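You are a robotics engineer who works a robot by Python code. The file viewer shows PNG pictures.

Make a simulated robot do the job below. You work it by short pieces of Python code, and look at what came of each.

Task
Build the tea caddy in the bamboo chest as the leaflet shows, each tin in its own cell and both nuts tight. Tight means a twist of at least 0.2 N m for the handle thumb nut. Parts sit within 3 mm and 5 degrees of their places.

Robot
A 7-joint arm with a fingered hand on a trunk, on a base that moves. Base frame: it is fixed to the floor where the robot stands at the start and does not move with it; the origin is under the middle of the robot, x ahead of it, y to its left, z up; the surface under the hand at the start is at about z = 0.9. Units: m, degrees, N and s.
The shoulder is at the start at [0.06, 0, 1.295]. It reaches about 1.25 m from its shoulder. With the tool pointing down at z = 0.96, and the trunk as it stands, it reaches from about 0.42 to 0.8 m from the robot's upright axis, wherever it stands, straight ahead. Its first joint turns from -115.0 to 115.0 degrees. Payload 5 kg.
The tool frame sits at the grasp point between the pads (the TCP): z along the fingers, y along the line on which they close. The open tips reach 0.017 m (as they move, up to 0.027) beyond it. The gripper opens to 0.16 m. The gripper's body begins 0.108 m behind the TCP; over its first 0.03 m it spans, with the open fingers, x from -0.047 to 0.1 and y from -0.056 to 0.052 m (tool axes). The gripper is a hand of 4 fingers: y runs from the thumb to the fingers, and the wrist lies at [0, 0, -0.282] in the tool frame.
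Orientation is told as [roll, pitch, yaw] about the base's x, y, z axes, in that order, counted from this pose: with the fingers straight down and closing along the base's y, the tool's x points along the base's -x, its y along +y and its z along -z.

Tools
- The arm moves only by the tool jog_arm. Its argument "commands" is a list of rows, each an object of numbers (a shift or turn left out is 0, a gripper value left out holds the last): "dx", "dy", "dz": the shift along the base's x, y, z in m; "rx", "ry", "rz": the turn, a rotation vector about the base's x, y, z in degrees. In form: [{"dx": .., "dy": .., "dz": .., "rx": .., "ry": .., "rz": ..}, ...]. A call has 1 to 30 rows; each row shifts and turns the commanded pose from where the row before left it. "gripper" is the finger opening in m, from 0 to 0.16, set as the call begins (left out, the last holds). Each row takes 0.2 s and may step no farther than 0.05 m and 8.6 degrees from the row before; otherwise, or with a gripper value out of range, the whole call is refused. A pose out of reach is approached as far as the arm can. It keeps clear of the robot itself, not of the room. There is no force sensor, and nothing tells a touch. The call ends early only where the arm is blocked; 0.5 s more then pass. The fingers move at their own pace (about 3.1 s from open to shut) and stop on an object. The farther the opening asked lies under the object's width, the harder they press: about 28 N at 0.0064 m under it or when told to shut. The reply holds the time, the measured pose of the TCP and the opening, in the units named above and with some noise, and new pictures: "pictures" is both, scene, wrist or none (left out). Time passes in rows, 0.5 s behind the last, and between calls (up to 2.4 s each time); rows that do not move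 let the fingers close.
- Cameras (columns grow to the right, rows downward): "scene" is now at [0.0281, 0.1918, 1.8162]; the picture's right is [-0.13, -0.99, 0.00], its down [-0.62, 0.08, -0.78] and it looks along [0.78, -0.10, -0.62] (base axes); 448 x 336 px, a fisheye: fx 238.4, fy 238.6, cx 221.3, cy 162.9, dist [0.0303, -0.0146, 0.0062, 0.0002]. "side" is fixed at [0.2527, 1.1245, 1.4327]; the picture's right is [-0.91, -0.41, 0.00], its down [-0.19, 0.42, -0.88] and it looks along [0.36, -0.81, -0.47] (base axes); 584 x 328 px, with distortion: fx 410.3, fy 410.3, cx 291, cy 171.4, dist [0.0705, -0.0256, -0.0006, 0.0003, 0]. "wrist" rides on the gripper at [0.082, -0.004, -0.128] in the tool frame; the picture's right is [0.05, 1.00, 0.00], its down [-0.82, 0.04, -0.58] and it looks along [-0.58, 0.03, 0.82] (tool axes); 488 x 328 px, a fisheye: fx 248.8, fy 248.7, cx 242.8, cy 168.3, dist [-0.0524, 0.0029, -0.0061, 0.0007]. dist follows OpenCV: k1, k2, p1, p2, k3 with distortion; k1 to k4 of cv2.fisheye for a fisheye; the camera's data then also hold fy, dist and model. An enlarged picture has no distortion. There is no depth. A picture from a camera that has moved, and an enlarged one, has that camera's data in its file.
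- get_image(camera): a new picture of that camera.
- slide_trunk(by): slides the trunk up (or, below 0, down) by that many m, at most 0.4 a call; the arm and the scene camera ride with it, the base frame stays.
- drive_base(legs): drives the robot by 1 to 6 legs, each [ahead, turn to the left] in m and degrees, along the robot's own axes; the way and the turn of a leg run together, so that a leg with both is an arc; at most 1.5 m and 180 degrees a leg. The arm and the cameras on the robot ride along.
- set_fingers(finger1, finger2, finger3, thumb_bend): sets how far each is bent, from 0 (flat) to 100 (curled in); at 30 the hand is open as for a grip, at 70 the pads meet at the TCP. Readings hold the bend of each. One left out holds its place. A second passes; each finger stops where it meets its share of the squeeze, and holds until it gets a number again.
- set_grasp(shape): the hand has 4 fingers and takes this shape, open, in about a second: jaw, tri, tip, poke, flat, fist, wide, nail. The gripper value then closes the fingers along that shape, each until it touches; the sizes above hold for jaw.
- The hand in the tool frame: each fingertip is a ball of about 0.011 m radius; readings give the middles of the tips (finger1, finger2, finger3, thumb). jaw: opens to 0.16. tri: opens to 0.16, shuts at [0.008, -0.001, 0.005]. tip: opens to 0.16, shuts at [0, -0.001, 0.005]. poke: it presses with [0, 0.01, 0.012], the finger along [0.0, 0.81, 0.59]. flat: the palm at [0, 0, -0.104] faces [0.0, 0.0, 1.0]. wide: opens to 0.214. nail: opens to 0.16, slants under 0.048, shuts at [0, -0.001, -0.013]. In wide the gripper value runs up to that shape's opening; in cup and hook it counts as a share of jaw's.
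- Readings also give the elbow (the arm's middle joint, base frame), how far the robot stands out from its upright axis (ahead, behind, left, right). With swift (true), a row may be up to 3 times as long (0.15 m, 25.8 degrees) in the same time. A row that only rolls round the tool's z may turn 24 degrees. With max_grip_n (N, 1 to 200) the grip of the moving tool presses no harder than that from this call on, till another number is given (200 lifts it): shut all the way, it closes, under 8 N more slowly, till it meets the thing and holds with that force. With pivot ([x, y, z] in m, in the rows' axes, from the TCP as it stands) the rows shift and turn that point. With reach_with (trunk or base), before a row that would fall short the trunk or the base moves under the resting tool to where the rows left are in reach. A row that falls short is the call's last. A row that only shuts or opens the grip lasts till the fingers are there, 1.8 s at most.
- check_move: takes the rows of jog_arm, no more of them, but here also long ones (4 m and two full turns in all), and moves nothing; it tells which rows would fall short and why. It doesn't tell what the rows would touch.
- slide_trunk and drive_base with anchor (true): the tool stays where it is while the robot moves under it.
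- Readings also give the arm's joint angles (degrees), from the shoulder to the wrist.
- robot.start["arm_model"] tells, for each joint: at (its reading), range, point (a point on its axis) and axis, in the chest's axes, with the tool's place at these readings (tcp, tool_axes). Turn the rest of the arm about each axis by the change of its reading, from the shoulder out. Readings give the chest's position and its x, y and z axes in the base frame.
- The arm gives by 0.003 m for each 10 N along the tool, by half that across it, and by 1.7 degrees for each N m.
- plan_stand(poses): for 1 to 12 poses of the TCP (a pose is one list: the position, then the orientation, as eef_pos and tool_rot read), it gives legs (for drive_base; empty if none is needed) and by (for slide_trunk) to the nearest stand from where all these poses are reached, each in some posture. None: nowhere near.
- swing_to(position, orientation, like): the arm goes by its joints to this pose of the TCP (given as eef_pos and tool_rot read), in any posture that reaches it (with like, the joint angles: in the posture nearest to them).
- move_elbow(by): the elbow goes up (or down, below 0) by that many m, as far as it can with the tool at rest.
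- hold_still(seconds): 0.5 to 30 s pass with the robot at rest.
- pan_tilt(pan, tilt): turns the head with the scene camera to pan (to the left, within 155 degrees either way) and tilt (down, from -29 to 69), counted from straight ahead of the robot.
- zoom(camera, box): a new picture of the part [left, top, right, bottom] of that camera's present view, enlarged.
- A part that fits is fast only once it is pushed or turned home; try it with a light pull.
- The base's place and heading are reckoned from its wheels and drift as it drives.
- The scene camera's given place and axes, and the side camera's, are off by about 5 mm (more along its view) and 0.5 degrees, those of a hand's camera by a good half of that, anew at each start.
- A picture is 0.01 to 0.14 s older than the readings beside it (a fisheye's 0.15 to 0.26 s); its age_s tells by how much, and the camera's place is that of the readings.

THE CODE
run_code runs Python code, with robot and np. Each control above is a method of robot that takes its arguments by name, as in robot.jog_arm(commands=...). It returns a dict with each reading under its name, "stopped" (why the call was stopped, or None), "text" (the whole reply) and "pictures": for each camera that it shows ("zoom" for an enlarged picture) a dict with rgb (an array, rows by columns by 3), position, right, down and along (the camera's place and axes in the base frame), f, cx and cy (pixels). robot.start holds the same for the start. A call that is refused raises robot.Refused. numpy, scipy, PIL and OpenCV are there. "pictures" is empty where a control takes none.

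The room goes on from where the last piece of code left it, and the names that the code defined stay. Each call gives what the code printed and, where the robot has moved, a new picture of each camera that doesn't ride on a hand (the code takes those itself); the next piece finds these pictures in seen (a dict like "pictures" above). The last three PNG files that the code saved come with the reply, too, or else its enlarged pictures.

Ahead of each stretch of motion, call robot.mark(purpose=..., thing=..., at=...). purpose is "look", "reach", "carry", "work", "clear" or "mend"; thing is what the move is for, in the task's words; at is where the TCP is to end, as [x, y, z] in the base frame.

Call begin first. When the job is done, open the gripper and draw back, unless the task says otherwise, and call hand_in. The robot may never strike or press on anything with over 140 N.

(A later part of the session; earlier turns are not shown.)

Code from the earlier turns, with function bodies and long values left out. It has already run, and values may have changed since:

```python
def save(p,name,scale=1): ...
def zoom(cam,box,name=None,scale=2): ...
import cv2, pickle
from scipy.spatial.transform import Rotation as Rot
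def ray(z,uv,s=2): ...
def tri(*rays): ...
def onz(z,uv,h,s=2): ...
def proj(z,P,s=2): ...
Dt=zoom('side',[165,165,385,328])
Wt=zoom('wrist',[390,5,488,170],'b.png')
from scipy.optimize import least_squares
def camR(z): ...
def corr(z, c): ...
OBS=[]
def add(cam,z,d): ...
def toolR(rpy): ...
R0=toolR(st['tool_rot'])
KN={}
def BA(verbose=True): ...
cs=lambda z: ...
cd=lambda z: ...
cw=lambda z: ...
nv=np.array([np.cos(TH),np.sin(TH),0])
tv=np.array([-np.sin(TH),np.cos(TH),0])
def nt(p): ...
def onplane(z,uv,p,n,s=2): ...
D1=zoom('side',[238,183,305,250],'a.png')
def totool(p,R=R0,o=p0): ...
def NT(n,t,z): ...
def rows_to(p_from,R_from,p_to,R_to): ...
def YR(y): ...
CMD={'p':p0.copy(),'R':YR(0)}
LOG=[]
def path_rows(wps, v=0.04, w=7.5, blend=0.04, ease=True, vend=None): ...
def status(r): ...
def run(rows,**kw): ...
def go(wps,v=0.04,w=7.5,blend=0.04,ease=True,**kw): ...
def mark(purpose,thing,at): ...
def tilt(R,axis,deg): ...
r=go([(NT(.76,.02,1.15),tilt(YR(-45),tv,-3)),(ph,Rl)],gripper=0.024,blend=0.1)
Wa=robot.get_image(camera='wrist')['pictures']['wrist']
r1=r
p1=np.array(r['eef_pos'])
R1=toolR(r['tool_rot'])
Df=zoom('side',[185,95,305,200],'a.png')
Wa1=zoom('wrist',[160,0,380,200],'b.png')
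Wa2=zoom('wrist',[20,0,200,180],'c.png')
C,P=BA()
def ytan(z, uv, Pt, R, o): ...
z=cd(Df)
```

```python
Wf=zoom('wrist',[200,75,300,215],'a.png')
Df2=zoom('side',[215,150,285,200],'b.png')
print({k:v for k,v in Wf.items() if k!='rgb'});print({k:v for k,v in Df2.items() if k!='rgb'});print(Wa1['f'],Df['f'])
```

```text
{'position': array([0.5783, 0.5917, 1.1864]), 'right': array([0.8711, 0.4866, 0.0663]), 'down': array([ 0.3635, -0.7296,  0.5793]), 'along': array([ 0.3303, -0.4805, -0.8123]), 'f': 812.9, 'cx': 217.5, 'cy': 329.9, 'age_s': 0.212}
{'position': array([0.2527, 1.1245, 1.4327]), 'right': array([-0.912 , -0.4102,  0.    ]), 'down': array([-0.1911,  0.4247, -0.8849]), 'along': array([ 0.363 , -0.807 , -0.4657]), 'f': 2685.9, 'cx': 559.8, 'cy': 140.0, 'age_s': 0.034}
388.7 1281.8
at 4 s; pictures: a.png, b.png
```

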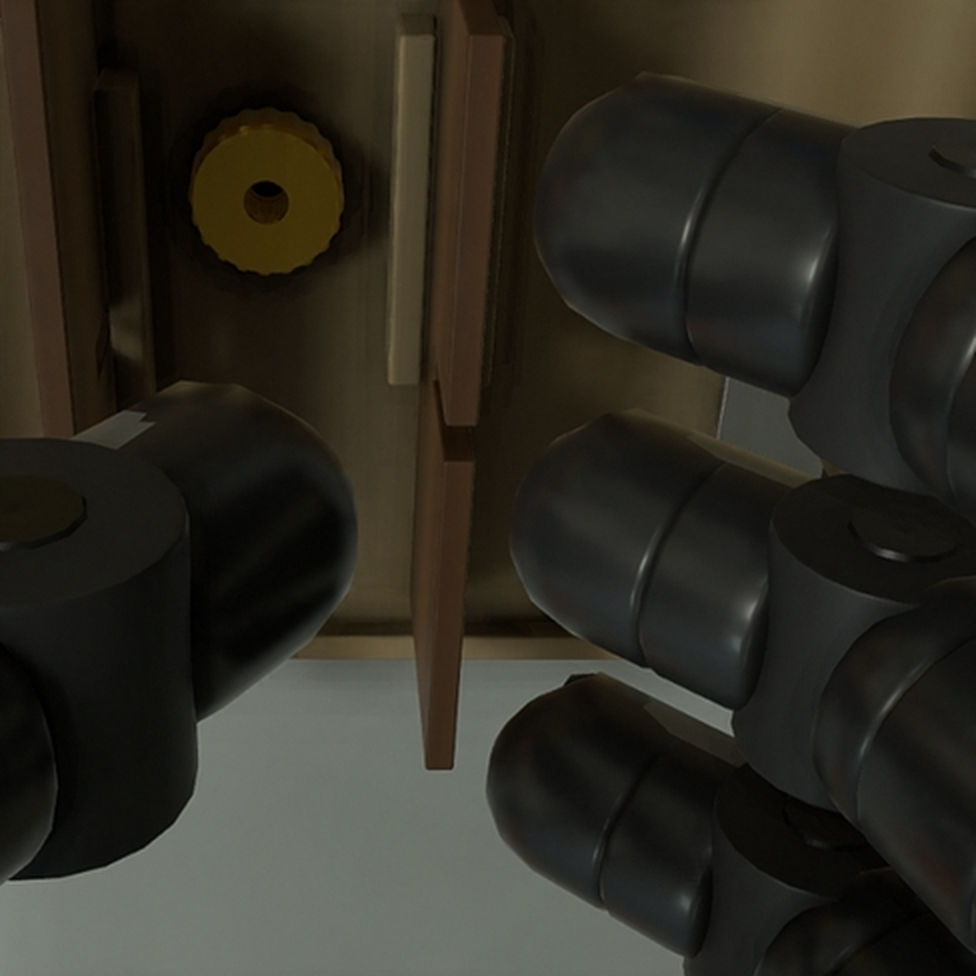

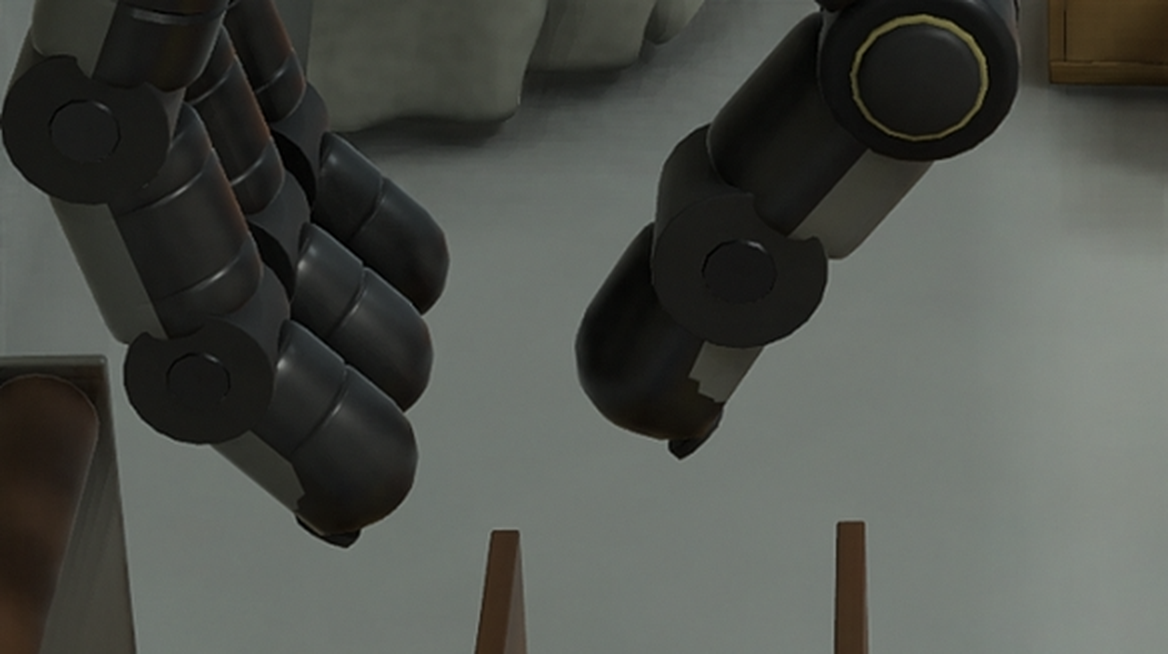

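```python
r=robot.get_image(camera='wrist'); print(r['text'],r['taken'])
r=robot.hold_still(seconds=0.5); status(r); print(r['fingertips'])
Wf=zoom('wrist',[200,75,300,215],'a.png')
Df2=zoom('side',[215,150,285,200],'b.png')
print({k:v for k,v in Wf.items() if k!='rgb'})
```

```text
taken 
t 4.0 stopped None ntz [0.7916 0.196  1.0589] err mm [-0.446  -0.1643  0.1436] rot err [-0.0457 -0.1338  0.3001] w 0.0246 bend [64.0, 64.0, 64.0, 64.0]
  joints [-39.9, 44.8, 5.0, 87.7, -6.7, 44.0, 21.7] elbow ntz [0.4226 0.0696 1.6191]
[[0.0301, 0.0214, 0.0058], [-0.0009, 0.0221, 0.0061], [-0.0297, 0.0221, 0.0054], [-0.0004, -0.0238, 0.0037]]
{'position': array([0.5782, 0.592 , 1.1866]), 'right': array([0.8705, 0.4874, 0.0676]), 'down': array([ 0.3639, -0.7301,  0.5784]), 'along': array([ 0.3313, -0.4789, -0.8129]), 'f': 812.9, 'cx': 217.5, 'cy': 329.9, 'age_s': 0.188}
at 4 s; pictures: scene, side, a.png, b.png
```

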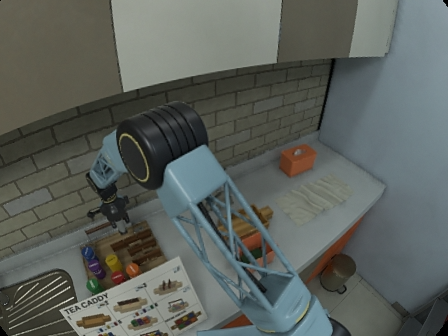

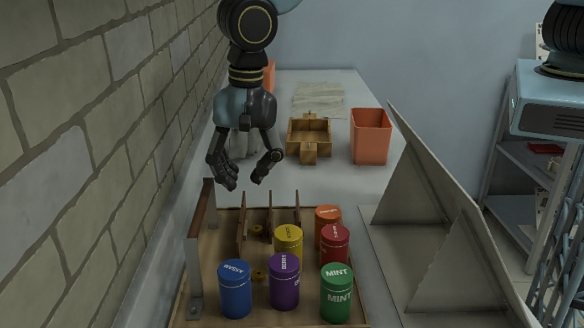

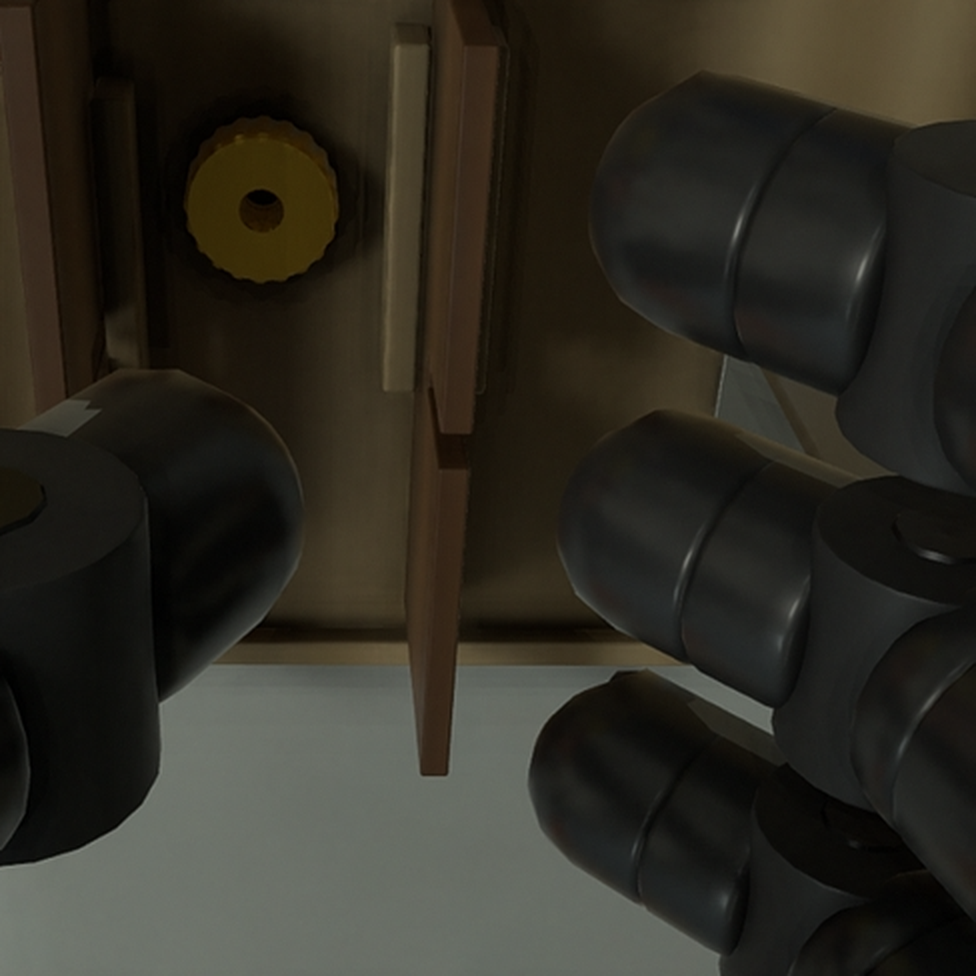

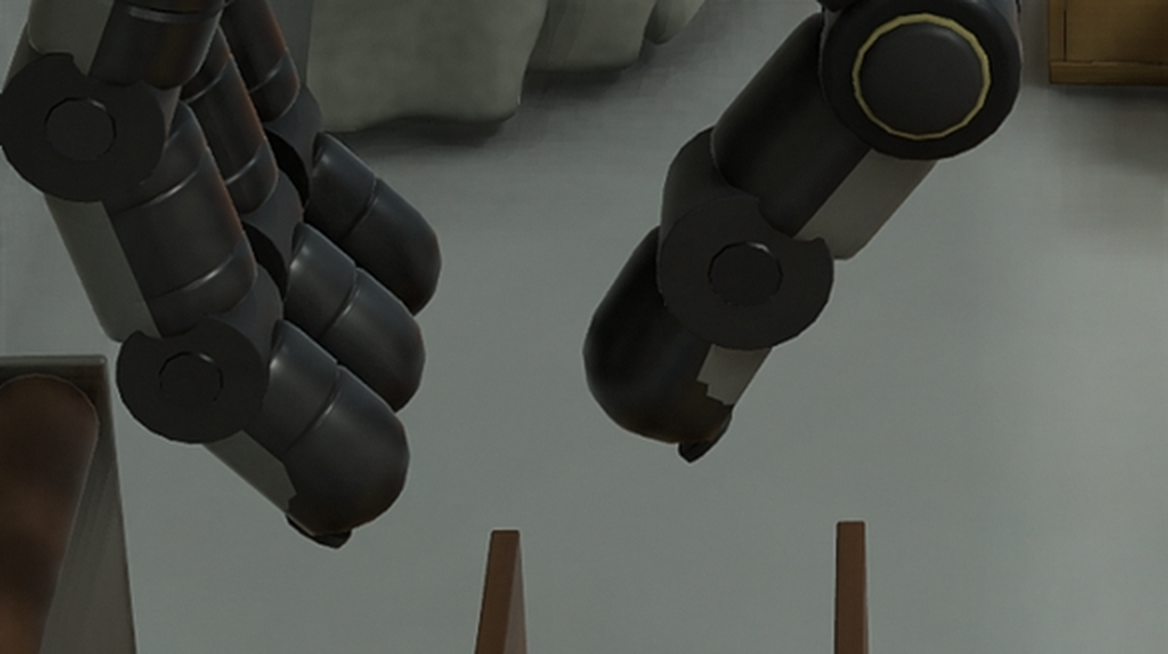

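```python
def gray(z): return cv2.resize(cv2.cvtColor(np.asarray(z['rgb']).astype(np.uint8),cv2.COLOR_RGB2GRAY),None,fx=2,fy=2,interpolation=cv2.INTER_CUBIC).astype(np.float32)
def transfer(za,uv,zb,h=14,s=14,guess=None):
    A=cv2.copyMakeBorder(gray(za),60,60,60,60,cv2.BORDER_REPLICATE);B=cv2.copyMakeBorder(gray(zb),60,60,60,60,cv2.BORDER_REPLICATE)
    u,v=int(uv[0])+60,int(uv[1])+60; gu,gv=(u,v) if guess is None else (int(guess[0])+60,int(guess[1])+60)
    m=cv2.matchTemplate(B[gv-h-s:gv+h+s+1,gu-h-s:gu+h+s+1],A[v-h:v+h+1,u-h:u+h+1],cv2.TM_CCOEFF_NORMED)
    j,i=np.unravel_index(m.argmax(),m.shape); return (gu-60+i-s,gv-60+j-s),m.max()
r1=r; p1=np.array(r['eef_pos']); R1=toolR(r['tool_rot'])
Wa1n=zoom('wrist',[160,0,380,200]); Wa2n=zoom('wrist',[20,0,200,180])
new=[]
for c,z,n,uv in OBS:
    if n in('f1b','f2b','f3b','thb'): continue
    if z is Wa1 or z is Wa2:
        zb=Wa1n if z is Wa1 else Wa2n; q,sc=transfer(z,uv,zb); print(n,uv,q,round(float(sc),2)); new.append((c,zb,n,np.array(q,float)))
    else: new.append((c,z,n,uv))
OBS[:]=new
for i,n in enumerate(['f1b','f2b','f3b','thb']): KN[n]=p1+R1@np.array([[.03,.0225,.006],[0,.0225,.006],[-.03,.0225,.006],[0,-.0242,.0037]][i])
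add('side',Df2,{'f1b':(337,463),'f2b':(356,355),'f3b':(373,260),'thb':(665,364)})
add('wrist',Wf,{'f1b':(722,208),'f2b':(675,530),'f3b':(634,780),'thb':(168,505)})
C,P=BA()
for k in ['lLt','lRt','c1Lt','c1Rt','c2Lt','c2Rt','nutA','nutB']: print(k,nt(P[k]))
for c,z,n,uv in OBS:
    if n in KN:
        o,d=ray(corr(z,C[c]),uv); v=KN[n]-o; print(c,n,(R1 if n.endswith('b') else R0).T@(v-d*(v@d))*1000)
z=cw(Wf); print([ytan(z,uv,KN[n],R1,p1)*1000 for uv,n in [((590,210),'f1b'),((558,530),'f2b'),((528,780),'f3b'),((303,505),'thb')]])
```

```text
lLt [384. 213.] (np.int64(381), np.int64(221)) 0.97
lRt [341. 873.] (np.int64(339), np.int64(876)) 0.98
c1Lt [140. 505.] (np.int64(138), np.int64(510)) 0.99
nutB [258. 602.] (np.int64(256), np.int64(606)) 0.98
nutA [211.  24.] (np.int64(209), np.int64(32)) 0.98
c2Lt [700. 761.] (np.int64(699), np.int64(763)) 0.98
c1Lt [831. 768.] (np.int64(830), np.int64(771)) 0.99
nutA [872. 492.] (np.int64(871), np.int64(497)) 0.99
nutB [898. 819.] (np.int64(897), np.int64(821)) 0.97
scene [-1.2127 -9.0735 -0.6113] [ 0.5238 -0.2701 -0.9001]
side [ 1.8538 -2.1267 -1.002 ] [ 0.061  -0.2903  0.0808]
wrist [-0.558   4.106   6.4362] [ 0.2114  0.0224 -0.0619]
BL [0.7279 0.1168 0.9498] [np.float64(0.5), np.float64(0.3), np.float64(0.2)]
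BR [ 0.8011 -0.068   0.9489] [np.float64(0.3), np.float64(0.1), np.float64(0.2)]
FL [0.6018 0.0672 0.95  ] [np.float64(1.3), np.float64(0.5), np.float64(0.4)]
FR [ 0.6746 -0.1177  0.9487] [np.float64(0.5), np.float64(0.7), np.float64(0.2)]
c1Lt [0.5729 0.5214 0.9634] [np.float64(0.5), np.float64(0.2), np.float64(0.4), np.float64(1.3), np.float64(0.4)]
c1Rt [0.6295 0.4082 0.9631] [np.float64(0.5), np.float64(0.4), np.float64(0.2)]
c2Lt [0.5193 0.4951 0.9634] [np.float64(0.7), np.float64(0.7), np.float64(0.3), np.float64(0.4)]
c2Rt [0.5762 0.3812 0.9632] [np.float64(0.3), np.float64(0.2), np.float64(0.1)]
eLB [0.6663 0.1528 0.9481] [np.float64(0.4), np.float64(0.4), np.float64(0.1)]
eLF [0.6227 0.1357 0.9488] [np.float64(0.3), np.float64(0.4), np.float64(0.3)]
eLFb [0.623  0.1354 0.9026] [np.float64(0.7), np.float64(0.8), np.float64(0.5)]
eRB [ 0.7799 -0.1362  0.9485] [np.float64(0.0), np.float64(0.4), np.float64(0.4)]
eRF [ 0.7363 -0.1527  0.949 ] [np.float64(0.3), np.float64(0.3), np.float64(0.1)]
ginger [0.4659 0.4788 0.9908] [np.float64(0.4), np.float64(0.4)]
lLt [0.5982 0.6059 0.9642] [np.float64(0.7), np.float64(0.7), np.float64(0.4), np.float64(0.9)]
lRt [0.683  0.435  0.9623] [np.float64(0.8), np.float64(1.0), np.float64(0.3), np.float64(0.6)]
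lemon [0.5081 0.5729 0.991 ] [np.float64(0.6), np.float64(0.6)]
nutA [0.5467 0.6202 0.9212] [np.float64(0.2), np.float64(0.1), np.float64(0.5), np.float64(0.2)]
nutB [0.6174 0.4995 0.9223] [np.float64(0.2), np.float64(0.3), np.float64(0.3)]
sLb [0.6503 0.1284 0.9488] [np.float64(1.2), np.float64(0.3), np.float64(1.1)]
sLt [0.6507 0.1278 0.9644] [np.float64(0.5), np.float64(0.3), np.float64(0.4)]
sRb [ 0.7516 -0.1289  0.9487] [np.float64(1.1), np.float64(0.2), np.float64(0.8)]
sRt [ 0.7514 -0.1284  0.9645] [np.float64(0.1), np.float64(0.3), np.float64(0.3)]
lLt [0.8033 0.2824 0.9642]
lRt [0.8046 0.0915 0.9623]
c1Lt [0.7435 0.2175 0.9634]
c1Rt [0.7447 0.0909 0.9631]
c2Lt [0.6838 0.2174 0.9634]
c2Rt [0.685  0.0901 0.9632]
nutA [0.7633 0.3177 0.9212]
nutB [0.7738 0.1783 0.9223]
side f1 [ 0.0785 -0.1366 -0.4208]
side f2 [ 0.2764 -0.0412  0.2524]
side f3 [ 0.6    -0.0668  0.7078]
side th [ 0.0869 -0.0666 -0.1768]
scene f1 [ 0.2048 -0.8932  0.0774]
scene th [-0.4785  0.7631 -0.1416]
side f1b [-0.2686  0.6285 -0.5703]
side f2b [0.2873 0.5045 0.4385]
side f3b [0.367  0.3076 0.645 ]
side thb [-0.3995 -0.4199 -0.7078]
wrist f1b [-0.3914 -0.0624 -0.1216]
wrist f2b [ 0.1836 -0.3208  0.1686]
wrist f3b [ 0.1832 -0.1596  0.1784]
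wrist thb [-0.8418 -0.1756 -0.5121]
[array([29.3454, 11.7918,  6.9652]), array([-1.1722, 12.013 ,  6.51  ]), array([-31.1542,  11.7325,   6.2676]), array([  1.0027, -11.7788,   5.11  ])]
at 4 s; pictures: 051_zoom.png, 052_zoom.png
```

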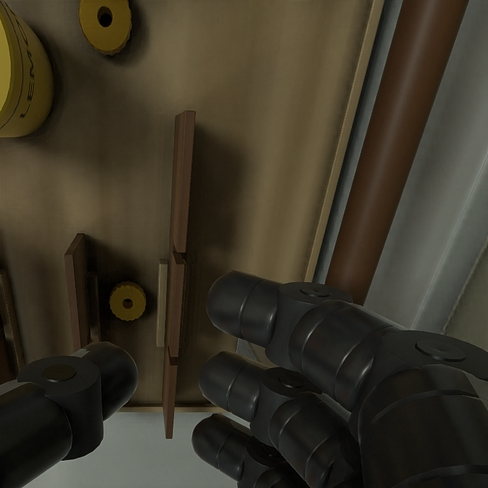

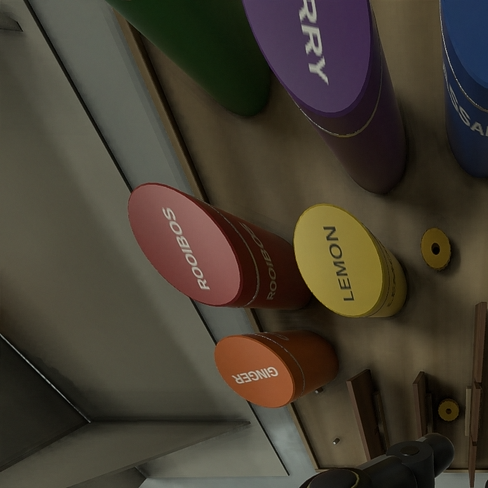

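```python
Rl6=tilt(YR(-63.9),tv,-6); Rl9=tilt(YR(-63.9),tv,-9)
pg=NT(.8003,.205,.958)
mark('reach','long divider',pg)
r=go([(NT(.7955,.205,.980),Rl9),(pg,Rl6)],v=0.02,blend=0.008)
Db=zoom('side',[185,140,305,260],'a.png')
r=run([{}]*4,gripper=0.0,max_grip_n=12); print(r['fingertips'])
r=robot.hold_still(seconds=0.5); status(r); print(r['fingertips'])
Db2=zoom('side',[185,140,305,260],'b.png')
Wb=zoom('wrist',[140,0,360,260],'c.png')
```

```text
t 5.9 stopped None ntz [0.7996 0.2053 0.9576] err mm [-0.7388  0.0188 -0.4   ] rot err [ 0.0116  0.2282 -0.1993] w 0.0246 bend [64.0, 64.0, 64.0, 64.0]
  joints [-41.4, 52.6, 3.5, 87.4, -7.8, 34.6, 23.8] elbow ntz [0.4615 0.0906 1.5632]
t 8.2 stopped None ntz [0.8    0.2054 0.9575] err mm [-0.4388  0.2188 -0.5   ] rot err [ 0.1453  0.1821 -0.1993] w 0.0037 bend [70.0, 70.0, 70.0, 69.0]
  joints [-41.5, 52.6, 3.5, 87.5, -7.8, 34.4, 23.8] elbow ntz [0.4615 0.0906 1.5632]
[[0.0302, 0.0107, 0.0058], [-0.0001, 0.0117, 0.007], [-0.0304, 0.011, 0.0064], [-0.0003, -0.0133, 0.0024]]
t 8.7 stopped None ntz [0.8    0.2054 0.9575] err mm [-0.4388  0.2188 -0.5   ] rot err [ 0.1453  0.1821 -0.1993] w 0.0037 bend [70.0, 70.0, 70.0, 69.0]
  joints [-41.5, 52.6, 3.5, 87.5, -7.9, 34.4, 23.8] elbow ntz [0.4615 0.0906 1.5632]
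[[0.0302, 0.0107, 0.0058], [-0.0001, 0.0117, 0.007], [-0.0304, 0.011, 0.0064], [-0.0003, -0.0133, 0.0024]]
at 9 s; pictures: scene, side, a.png, b.png, c.png
```

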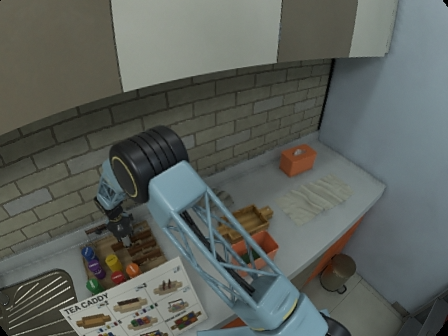

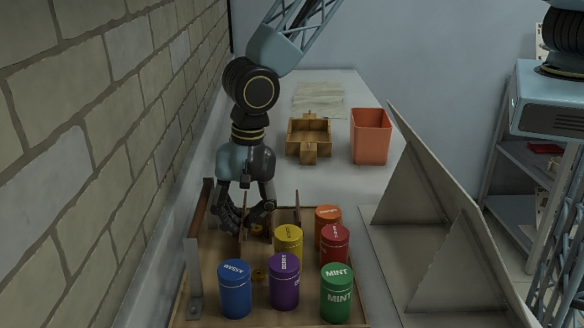

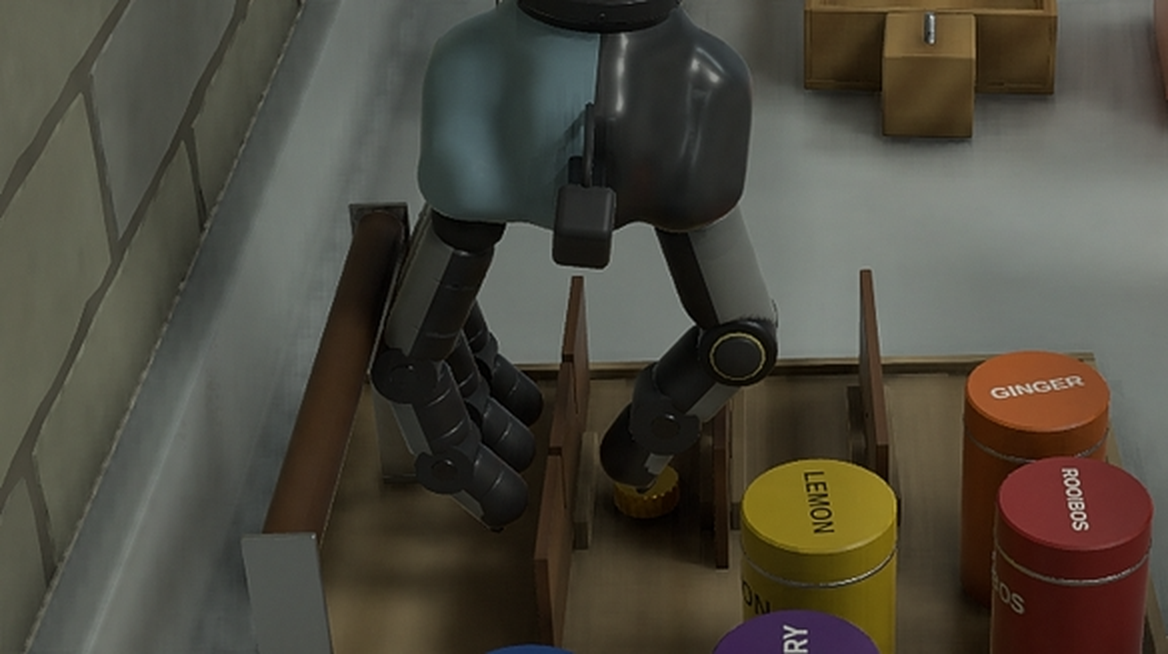

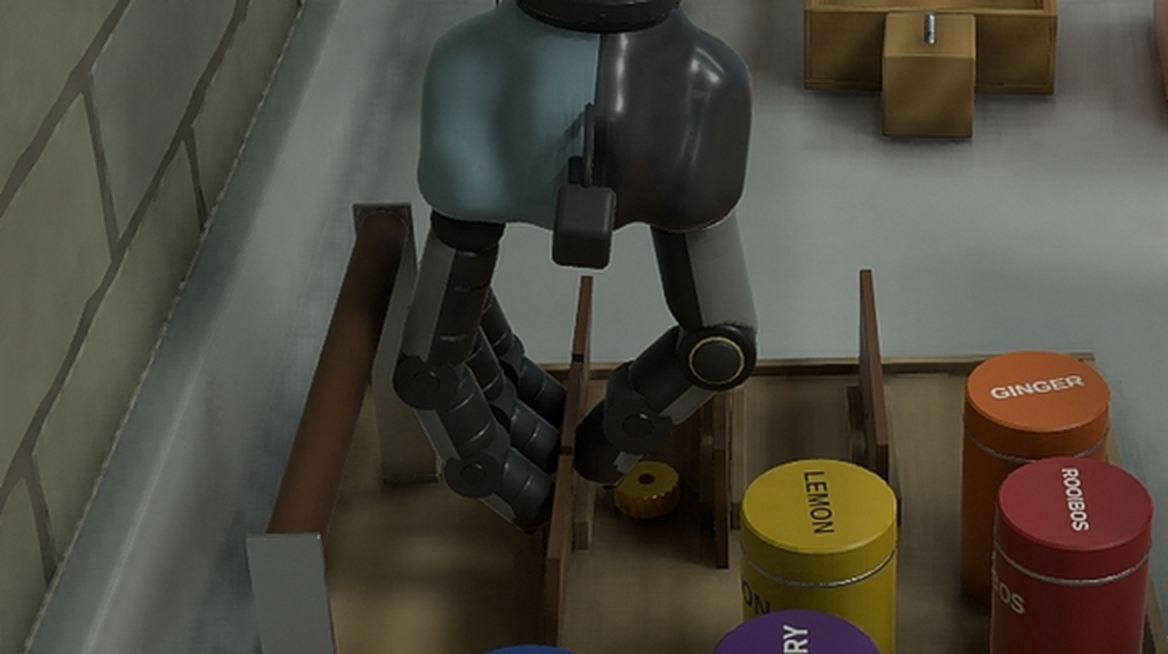

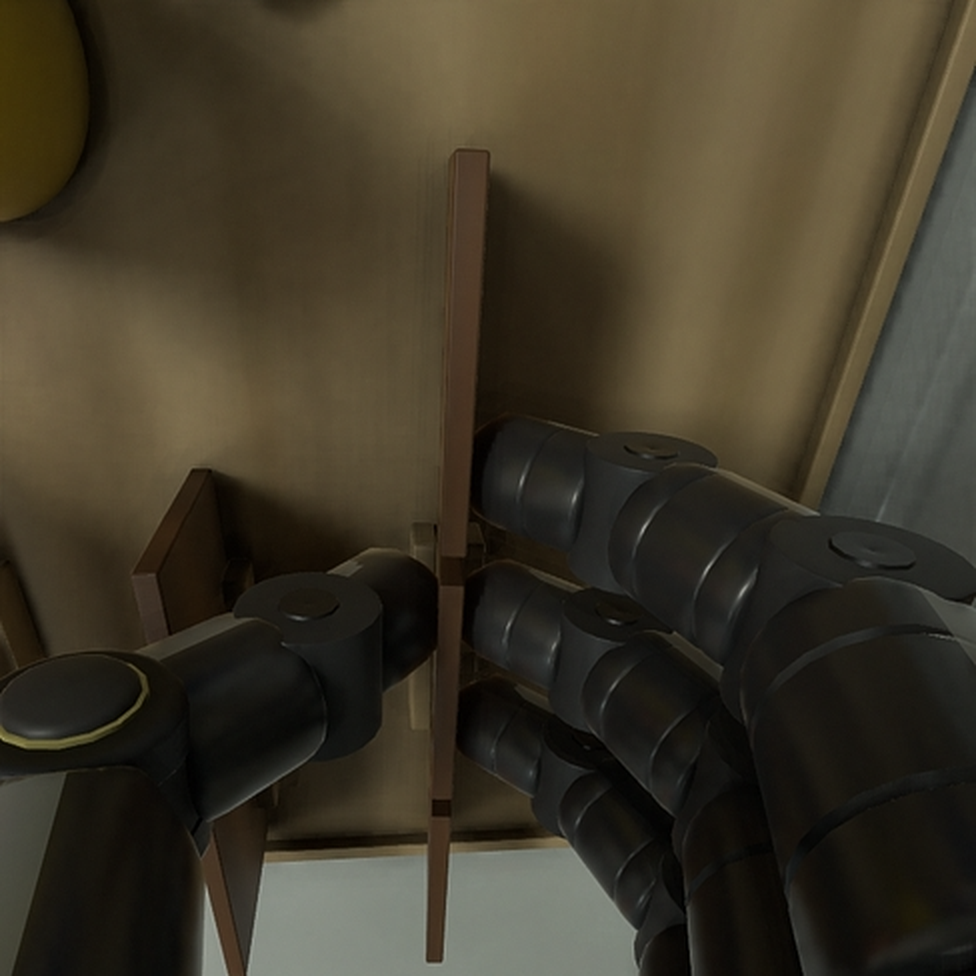

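```python
CH={'c':np.array([0.7010,-0.0003,0.949]),'yaw':21.5}
def ch(a,b,z):
    y=np.radians(CH['yaw']); return np.array([CH['c'][0]-a*np.sin(y)+b*np.cos(y),CH['c'][1]+a*np.cos(y)+b*np.sin(y),z])
def toch(p):
    y=np.radians(CH['yaw']); d=p-CH['c']; return np.array([-d[0]*np.sin(y)+d[1]*np.cos(y),d[0]*np.cos(y)+d[1]*np.sin(y),p[2]])
Rc=YR(CH['yaw']-90)
ph=ch(.018,0,1.012)
mark('carry','long divider',ch(.018,0,.958))
p_up=CMD['p']-Rl6[:,2]*0.022-nv*0.0005
r=go([(p_up,Rl6)],v=0.011,ease=False)
r=go([(NT(.785,.2,1.055),Rl6),(ch(.05,0.005,1.05),Rc),(ph,Rc)],v=0.04,blend=0.05)
r=robot.hold_still(seconds=0.5); status(r); r2=r
Wh1=zoom('wrist',[150,0,350,260],'a.png')
Dh1=zoom('side',[275,95,345,175],'b.png')
Sh1=zoom('scene',[205,180,280,255],'c.png')
```

```text
t 9.8 stopped None ntz [0.7973 0.203  0.9791] err mm [ 0.6775 -1.8539 -0.7795] rot err [ 0.1453  0.1821 -0.1993] w 0.0038 bend [70.0, 70.0, 70.0, 69.0]
  joints [-41.4, 50.6, 3.7, 88.2, -7.7, 35.6, 23.7] elbow ntz [0.4507 0.0864 1.5815]
t 13.5 stopped None ntz [ 0.6305 -0.2914  1.0124] err mm [-0.003  -1.9475  0.4   ] rot err [-0.073   0.1862 -0.2   ] w 0.0036 bend [70.0, 70.0, 70.0, 69.0]
  joints [2.6, 39.0, 5.0, 108.0, -5.8, 33.5, -15.0] elbow ntz [ 0.3619 -0.1903  1.6542]
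t 14.0 stopped None ntz [ 0.6305 -0.2914  1.0127] err mm [-0.003  -1.9475  0.7   ] rot err [-0.1295  0.0567 -0.3001] w 0.0036 bend [70.0, 70.0, 70.0, 69.0]
  joints [2.5, 38.9, 5.0, 108.0, -5.9, 33.4, -14.9] elbow ntz [ 0.3614 -0.1877  1.6549]
at 14 s; pictures: scene, side, a.png, b.png, c.png
```

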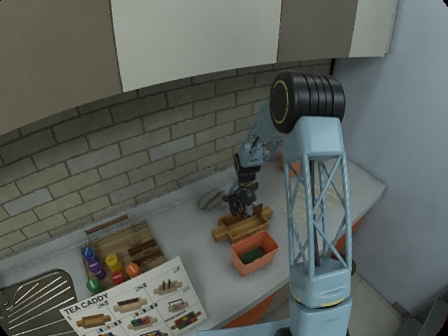

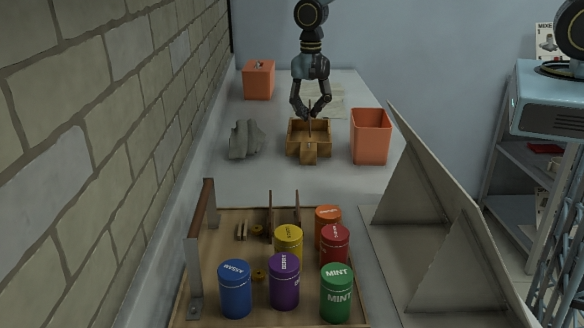

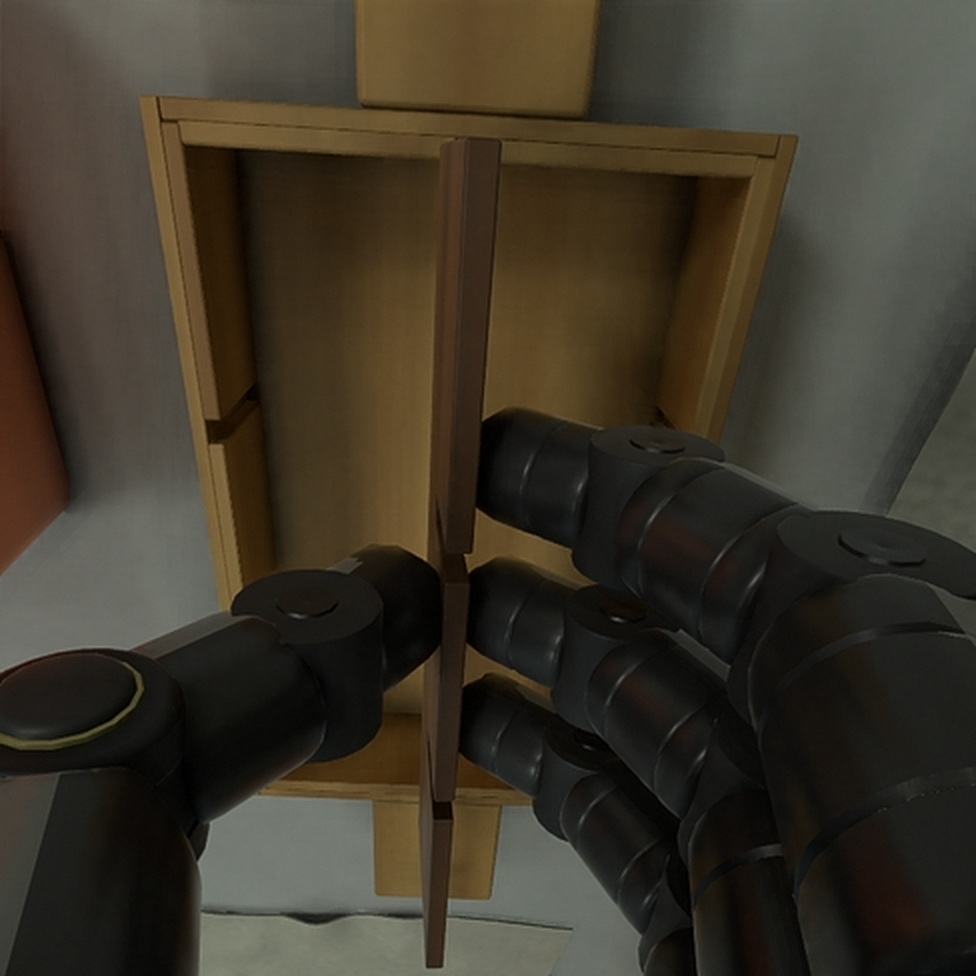

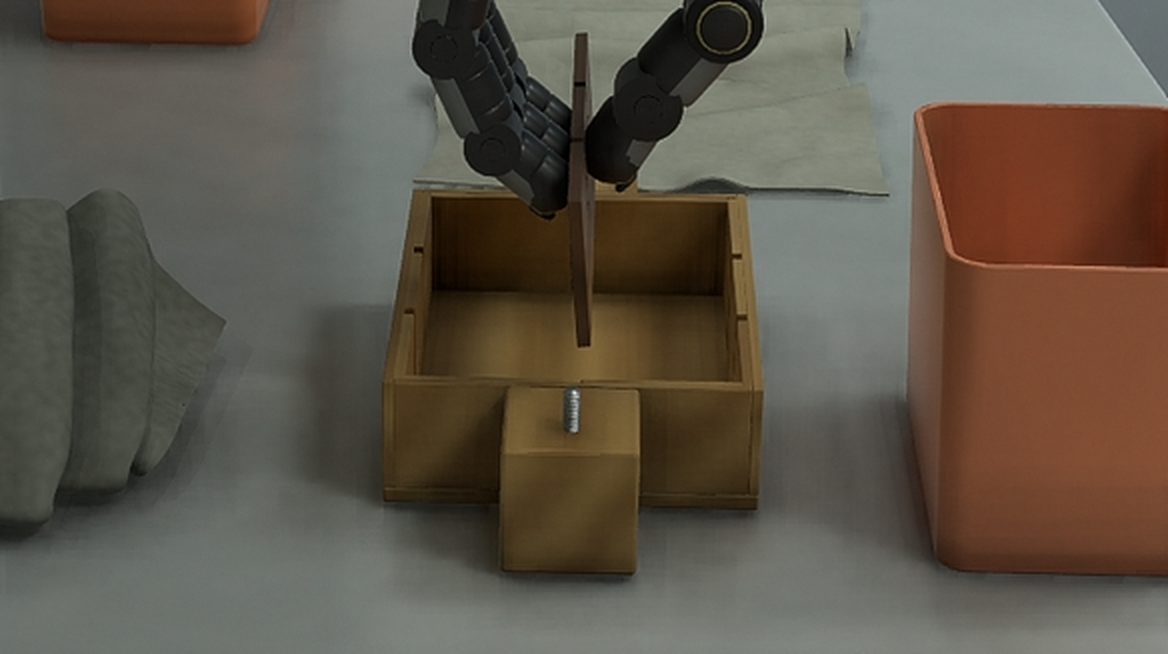

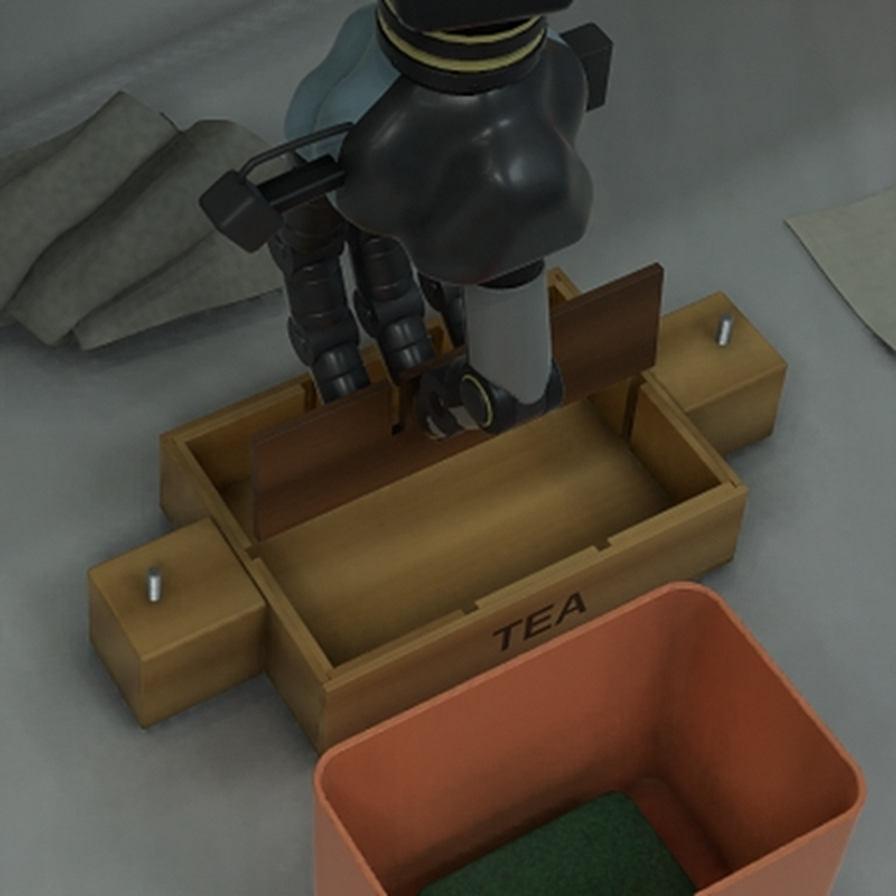

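```python
Wn=zoom('wrist',[165,0,335,60],'a.png')
Wfar=zoom('wrist',[200,190,290,270],'b.png')
Dh2=zoom('side',[285,97,335,150],'c.png')
print(robot.start['robot x, y, heading'],[l[1]['robot x, y, heading'] for l in LOG],[l[1]['chest position'] for l in LOG])
```

```text
[-0.0028, 0.0005, -0.2] [[-0.0028, 0.0005, -0.2], [-0.0028, 0.0005, -0.2], [-0.0028, 0.0005, -0.2], [-0.0028, 0.0005, -0.2], [-0.0028, 0.0005, -0.2], [-0.0028, 0.0005, -0.2], [-0.0028, 0.0005, -0.2], [-0.0028, 0.0005, -0.2]] [[-0.0006, -0.0002, 1.2946], [-0.0006, -0.0002, 1.2946], [-0.0008, -0.0001, 1.2946], [-0.0005, -0.0001, 1.2946], [-0.0005, -0.0001, 1.2946], [-0.0004, -0.0, 1.2946], [-0.0005, -0.0003, 1.2946], [-0.0005, -0.0004, 1.2946]]
at 14 s; pictures: a.png, b.png, c.png
```

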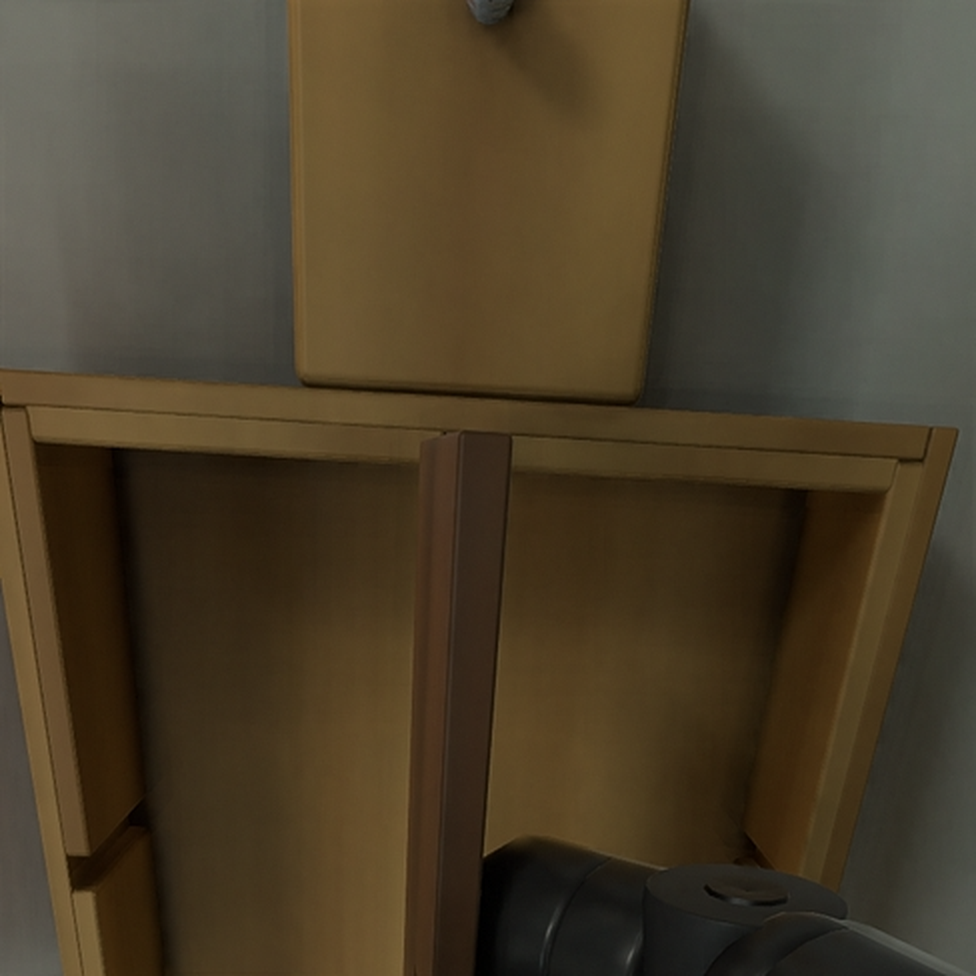

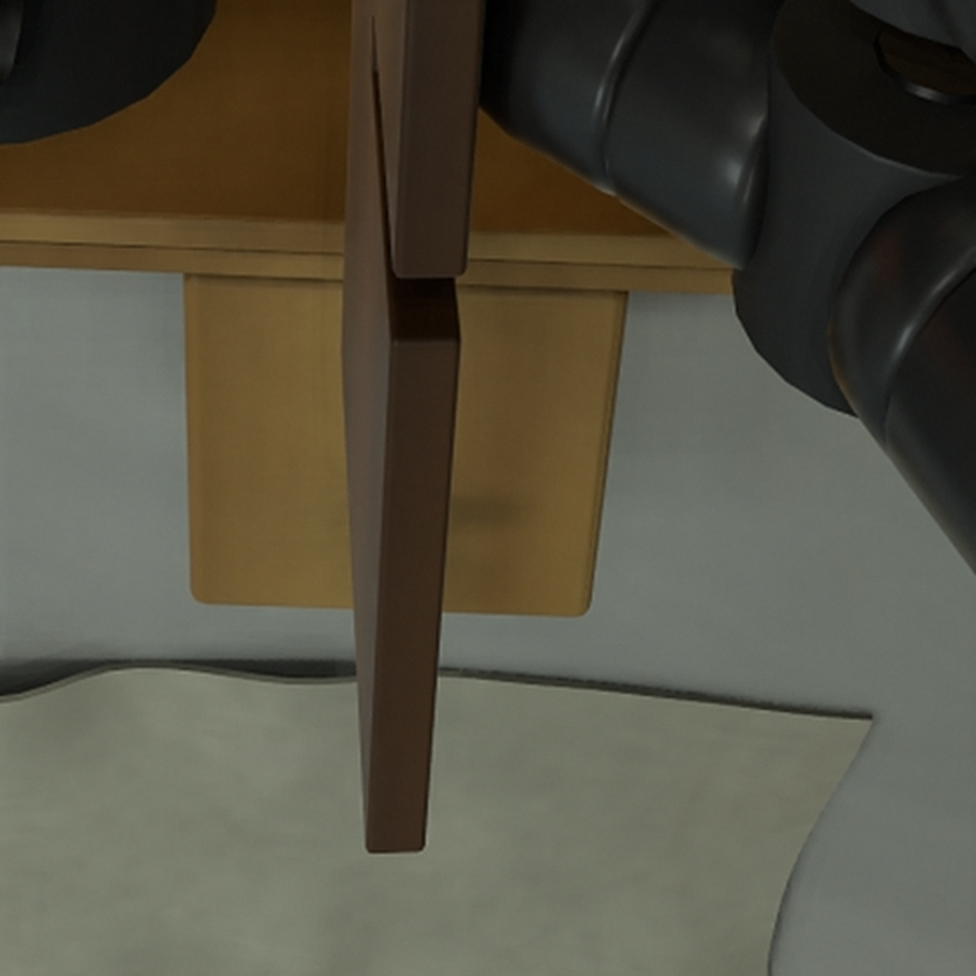

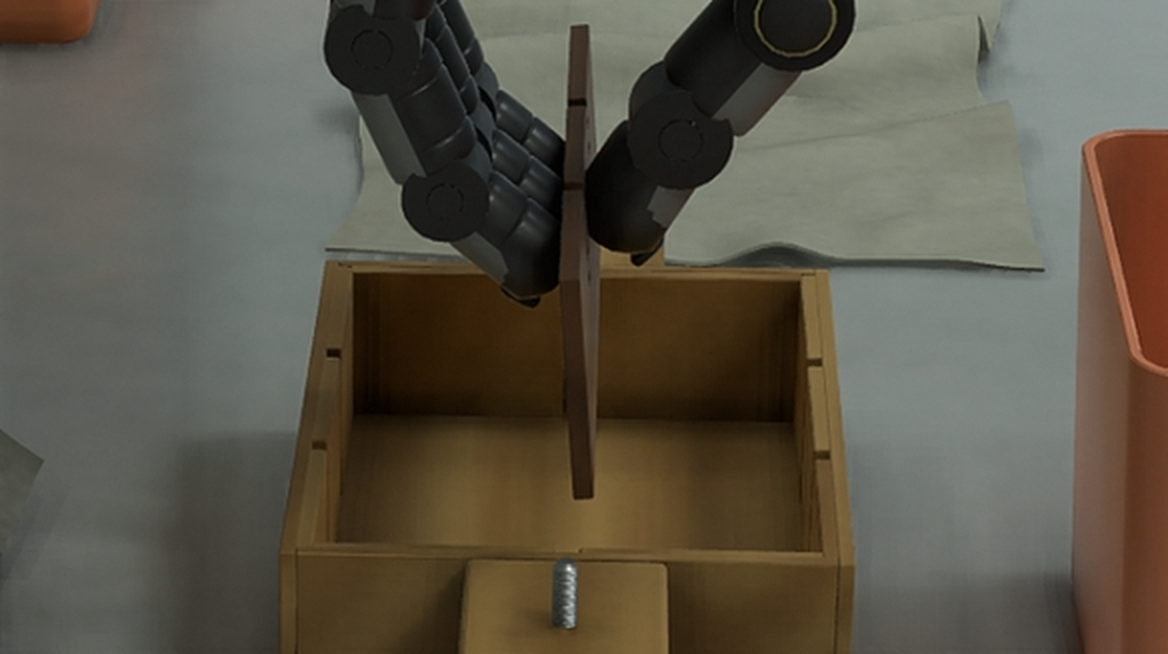

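```python
add('wrist',Wh1,{'FL':(140,96),'BL':(797,136)})
add('wrist',Wn,{'BL':(958,429)})
add('wrist',Wfar,{'eRF':(192,602),'eRB':(588,617)})
add('side',Dh2,{'FL':(854,564),'BL':(280,550),'BR':(326,261),'FR':(829,269),'sLt':(566,562)})
def BA(verbose=True,show=None):
    names=sorted({o[2] for o in OBS if o[2] not in KN and sum(q[2]==o[2] for q in OBS)>1})
    cams=['scene','side','wrist']
    keys=sorted({tuple(o[1]['position']) for o in OBS if o[0]=='wrist'})
    P0=np.array([tri(*[ray(corr(o[1],C[o[0]]),o[3]) for o in OBS if o[2]==n])[0] for n in names])
    sig={'scene':[.005,.005,.008]+[.009]*3,'side':[.005,.005,.008]+[.009]*3,'wrist':[.003,.003,.005]+[.005]*3}
    nk=len(keys); RAY=[]
    for c,z,n,uv in OBS:
        o,d=ray(z,uv); R=camR(z); U,_,Vt=np.linalg.svd(R); R=U@Vt
        RAY.append((c,o,R,R.T@d,n,keys.index(tuple(z['position'])) if c=='wrist' else -1))
    def res(x,raw=False):
        Cc={c:x[6*i:6*i+6] for i,c in enumerate(cams)}; K=x[18:18+6*nk].reshape(-1,6); Pp=dict(zip(names,x[18+6*nk:].reshape(-1,3))); Pp.update(KN)
        r=[];out=[]; Rc_={}
        for c,o,R,dc,n,k in RAY:
            if n not in Pp: continue
            kk=k if (k>=0 and n not in KN) else -1
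            cc=Cc[c]+(K[kk] if kk>=0 else 0)
            if (c,kk) not in Rc_: Rc_[(c,kk)]=cv2.Rodrigues(cc[3:])[0]
            d=R@Rc_[(c,kk)]@dc; v=Pp[n]-o-R@cc[:3]; e=v-d*(v@d)
            r+=list(e/(0.0003+0.0003*np.linalg.norm(v))); out.append((n,c,1000*np.linalg.norm(e)))
        if raw: return out
        for c in cams: r+=list(Cc[c]/np.array(sig[c]))
        r+=list((K/np.array([.0005]*3+[.002]*3)).ravel())
        return np.array(r)
    s=least_squares(res,np.r_[np.concatenate([C[c] for c in cams]),np.zeros(6*nk),P0.ravel()],loss='soft_l1',x_scale=0.001,max_nfev=30)
    Cn={c:s.x[6*i:6*i+6] for i,c in enumerate(cams)}; Pn=dict(zip(names,s.x[18+6*nk:].reshape(-1,3)))
    Cn['K']=dict(zip(keys,s.x[18:18+6*nk].reshape(-1,6)))
    if verbose:
        for c in cams: print(c,Cn[c][:3]*1000,np.degrees(Cn[c][3:]))
        for k,v in Cn['K'].items(): print(' pose',np.array(k),v[:3]*1000,np.degrees(v[3:]))
        out=res(s.x,True)
        for n in names:
            if show is None or n in show: print(n,Pn[n],' '.join('%s%.1f'%(c[1],e) for m,c,e in out if m==n))
    return Cn,Pn
cw=lambda z:corr(z,C['wrist']+C.get('K',{}).get(tuple(z['position']),0))
chn=['BL','BR','FL','FR','eLB','eLF','eRB','eRF','sLt','sRt','sLb','sRb']
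C,P=BA(show=chn)
for n in chn: print(n,toch(P[n]))
def fitbox(obs,p_init,R_init,dims,dsig=(.002,.0003,.002)):
    # obs: (corrected cam, uv, unit coords in [-1,1]^3); box axes: x length, y thickness, z height
    rays=[(ray(z,uv),np.array(q,float)) for z,uv,q in obs]
    def res(x):
        R=Rot.from_rotvec(x[3:6]).as_matrix()@R_init; r=[]
        for (o,d),q in rays:
            v=x[:3]+R@(q*x[6:9]/2)-o; r+=list((v-d*(v@d))/(0.0001+0.0004*np.linalg.norm(v)))
        return np.r_[r,(x[6:9]-dims)/np.array(dsig)]
    s=least_squares(res,np.r_[p_init,0,0,0,dims],x_scale=.001)
    print('box res',np.linalg.norm(s.fun[:-3].reshape(-1,3),axis=1),'dims',s.x[6:9])
    return s.x[:3],Rot.from_rotvec(s.x[3:6]).as_matrix()@R_init,s.x[6:9]
def chR():
    y=np.radians(CH['yaw']); return np.array([[-np.sin(y),np.cos(y),0],[-np.cos(y),-np.sin(y),0],[0,0,1]]).T  # x=a (left), y=toward robot, z up
obs=[(cw(Wn),(460,431),(1,1,1)),(cw(Wn),(512,435),(1,-1,1)),(cw(Wn),(421,441),(1,1,-1)),(cw(Wfar),(367,852),(-1,1,1)),(cw(Wfar),(425,851),(-1,-1,1)),(cw(Wfar),(342,350),(-1,1,-1)),
 (cd(Dh2),(571,281),(1,0,1)),(cd(Dh2),(583.5,498),(1,0,-1)),(cd(Dh2),(580,26),(-1,0,1)),
 (cs(Sh1),(254,438),(1,0,1)),(cs(Sh1),(257,542),(1,1,-1)),(cs(Sh1),(660,265),(-1,0,1)),(cs(Sh1),(656,366),(-1,1,-1))]
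bp,bR,bd=fitbox(obs,ch(0,0,.99),chR(),np.array([.19,.004,.055]))
print(toch(bp),Rot.from_matrix(chR().T@bR).as_rotvec(degrees=True))
for q in [(1,0,-1),(-1,0,-1),(1,0,1),(-1,0,1)]: print(q,toch(bp+bR@(np.array(q)*bd/2)))
```

```text
scene [-1.3041 -9.7505  1.4779] [ 0.459  -0.2467 -0.8909]
side [-0.2348 -1.1791  0.8889] [ 0.1263 -0.167   0.0492]
wrist [-0.3621  3.9712  7.3641] [ 0.1698 -0.0621 -0.0051]
 pose [0.5569 0.0221 1.3076] [ 0.0752 -0.2523 -0.3163] [ 0.0615  0.0131 -0.0086]
 pose [0.5782 0.592  1.1866] [ 0.0996  0.2382 -0.0429] [-0.0718 -0.0078  0.0469]
 pose [0.6619 0.0905 1.1412] [ 0.2112 -0.0842  0.2578] [ 0.0441  0.0399 -0.0001]
BL [0.7276 0.1165 0.9501] c0.6 i0.2 r0.2 r0.1 r0.1 i0.4
BR [ 0.8001 -0.0679  0.9495] c0.5 i0.1 r0.3 i0.3
FL [0.6014 0.0671 0.95  ] c1.7 i0.2 r0.2 r0.0 i0.6
FR [ 0.6737 -0.1171  0.9499] c0.6 i0.8 r0.3 i0.6
eLB [0.6661 0.1525 0.9483] c0.4 i0.4 r0.1
eLF [0.6226 0.1355 0.9491] c0.3 i0.5 r0.2
eRB [ 0.7787 -0.1358  0.9495] c0.1 i0.5 r0.4 r0.2
eRF [ 0.7349 -0.152   0.9502] c0.3 i0.5 r0.1 r0.2
sLb [0.6504 0.1281 0.9491] c1.4 i0.4 r0.7
sLt [0.6505 0.1273 0.9648] c0.8 i0.2 r0.2 i0.4
sRb [ 0.7509 -0.1285  0.9495] c1.3 i0.3 r0.5
sRt [ 0.7502 -0.128   0.9653] c0.2 i0.5 r0.2
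BL [0.0989 0.0676 0.9501]
BR [-0.0993  0.0674  0.9495]
FL [ 0.0992 -0.068   0.95  ]
FR [-0.0986 -0.0682  0.9499]
eLB [0.1549 0.0235 0.9483]
eLF [ 0.1551 -0.0232  0.9491]
eRB [-0.1545  0.0226  0.9495]
eRF [-0.1536 -0.024   0.9502]
sLt [ 0.1372 -0.0002  0.9648]
sRt [-0.1368 -0.001   0.9653]
sLb [ 0.1381 -0.      0.9491]
sRb [-0.1375 -0.0006  0.9495]
box res [0.8463 0.8531 0.4796 0.7516 0.6518 0.4059 1.8622 0.7181 0.9266 2.1868 3.1039 1.7645 0.3789] dims [0.1891 0.0045 0.0552]
[-0.0005 -0.0021  0.991 ] [ 4.6841  0.1493 -0.2188]
(1, 0, -1) [ 0.0939 -0.004   0.9633]
(-1, 0, -1) [-0.0951 -0.0047  0.9638]
(1, 0, 1) [0.0941 0.0005 1.0183]
(-1, 0, 1) [-0.095  -0.0002  1.0188]
at 14 s; pictures: none, as the robot has not moved
```

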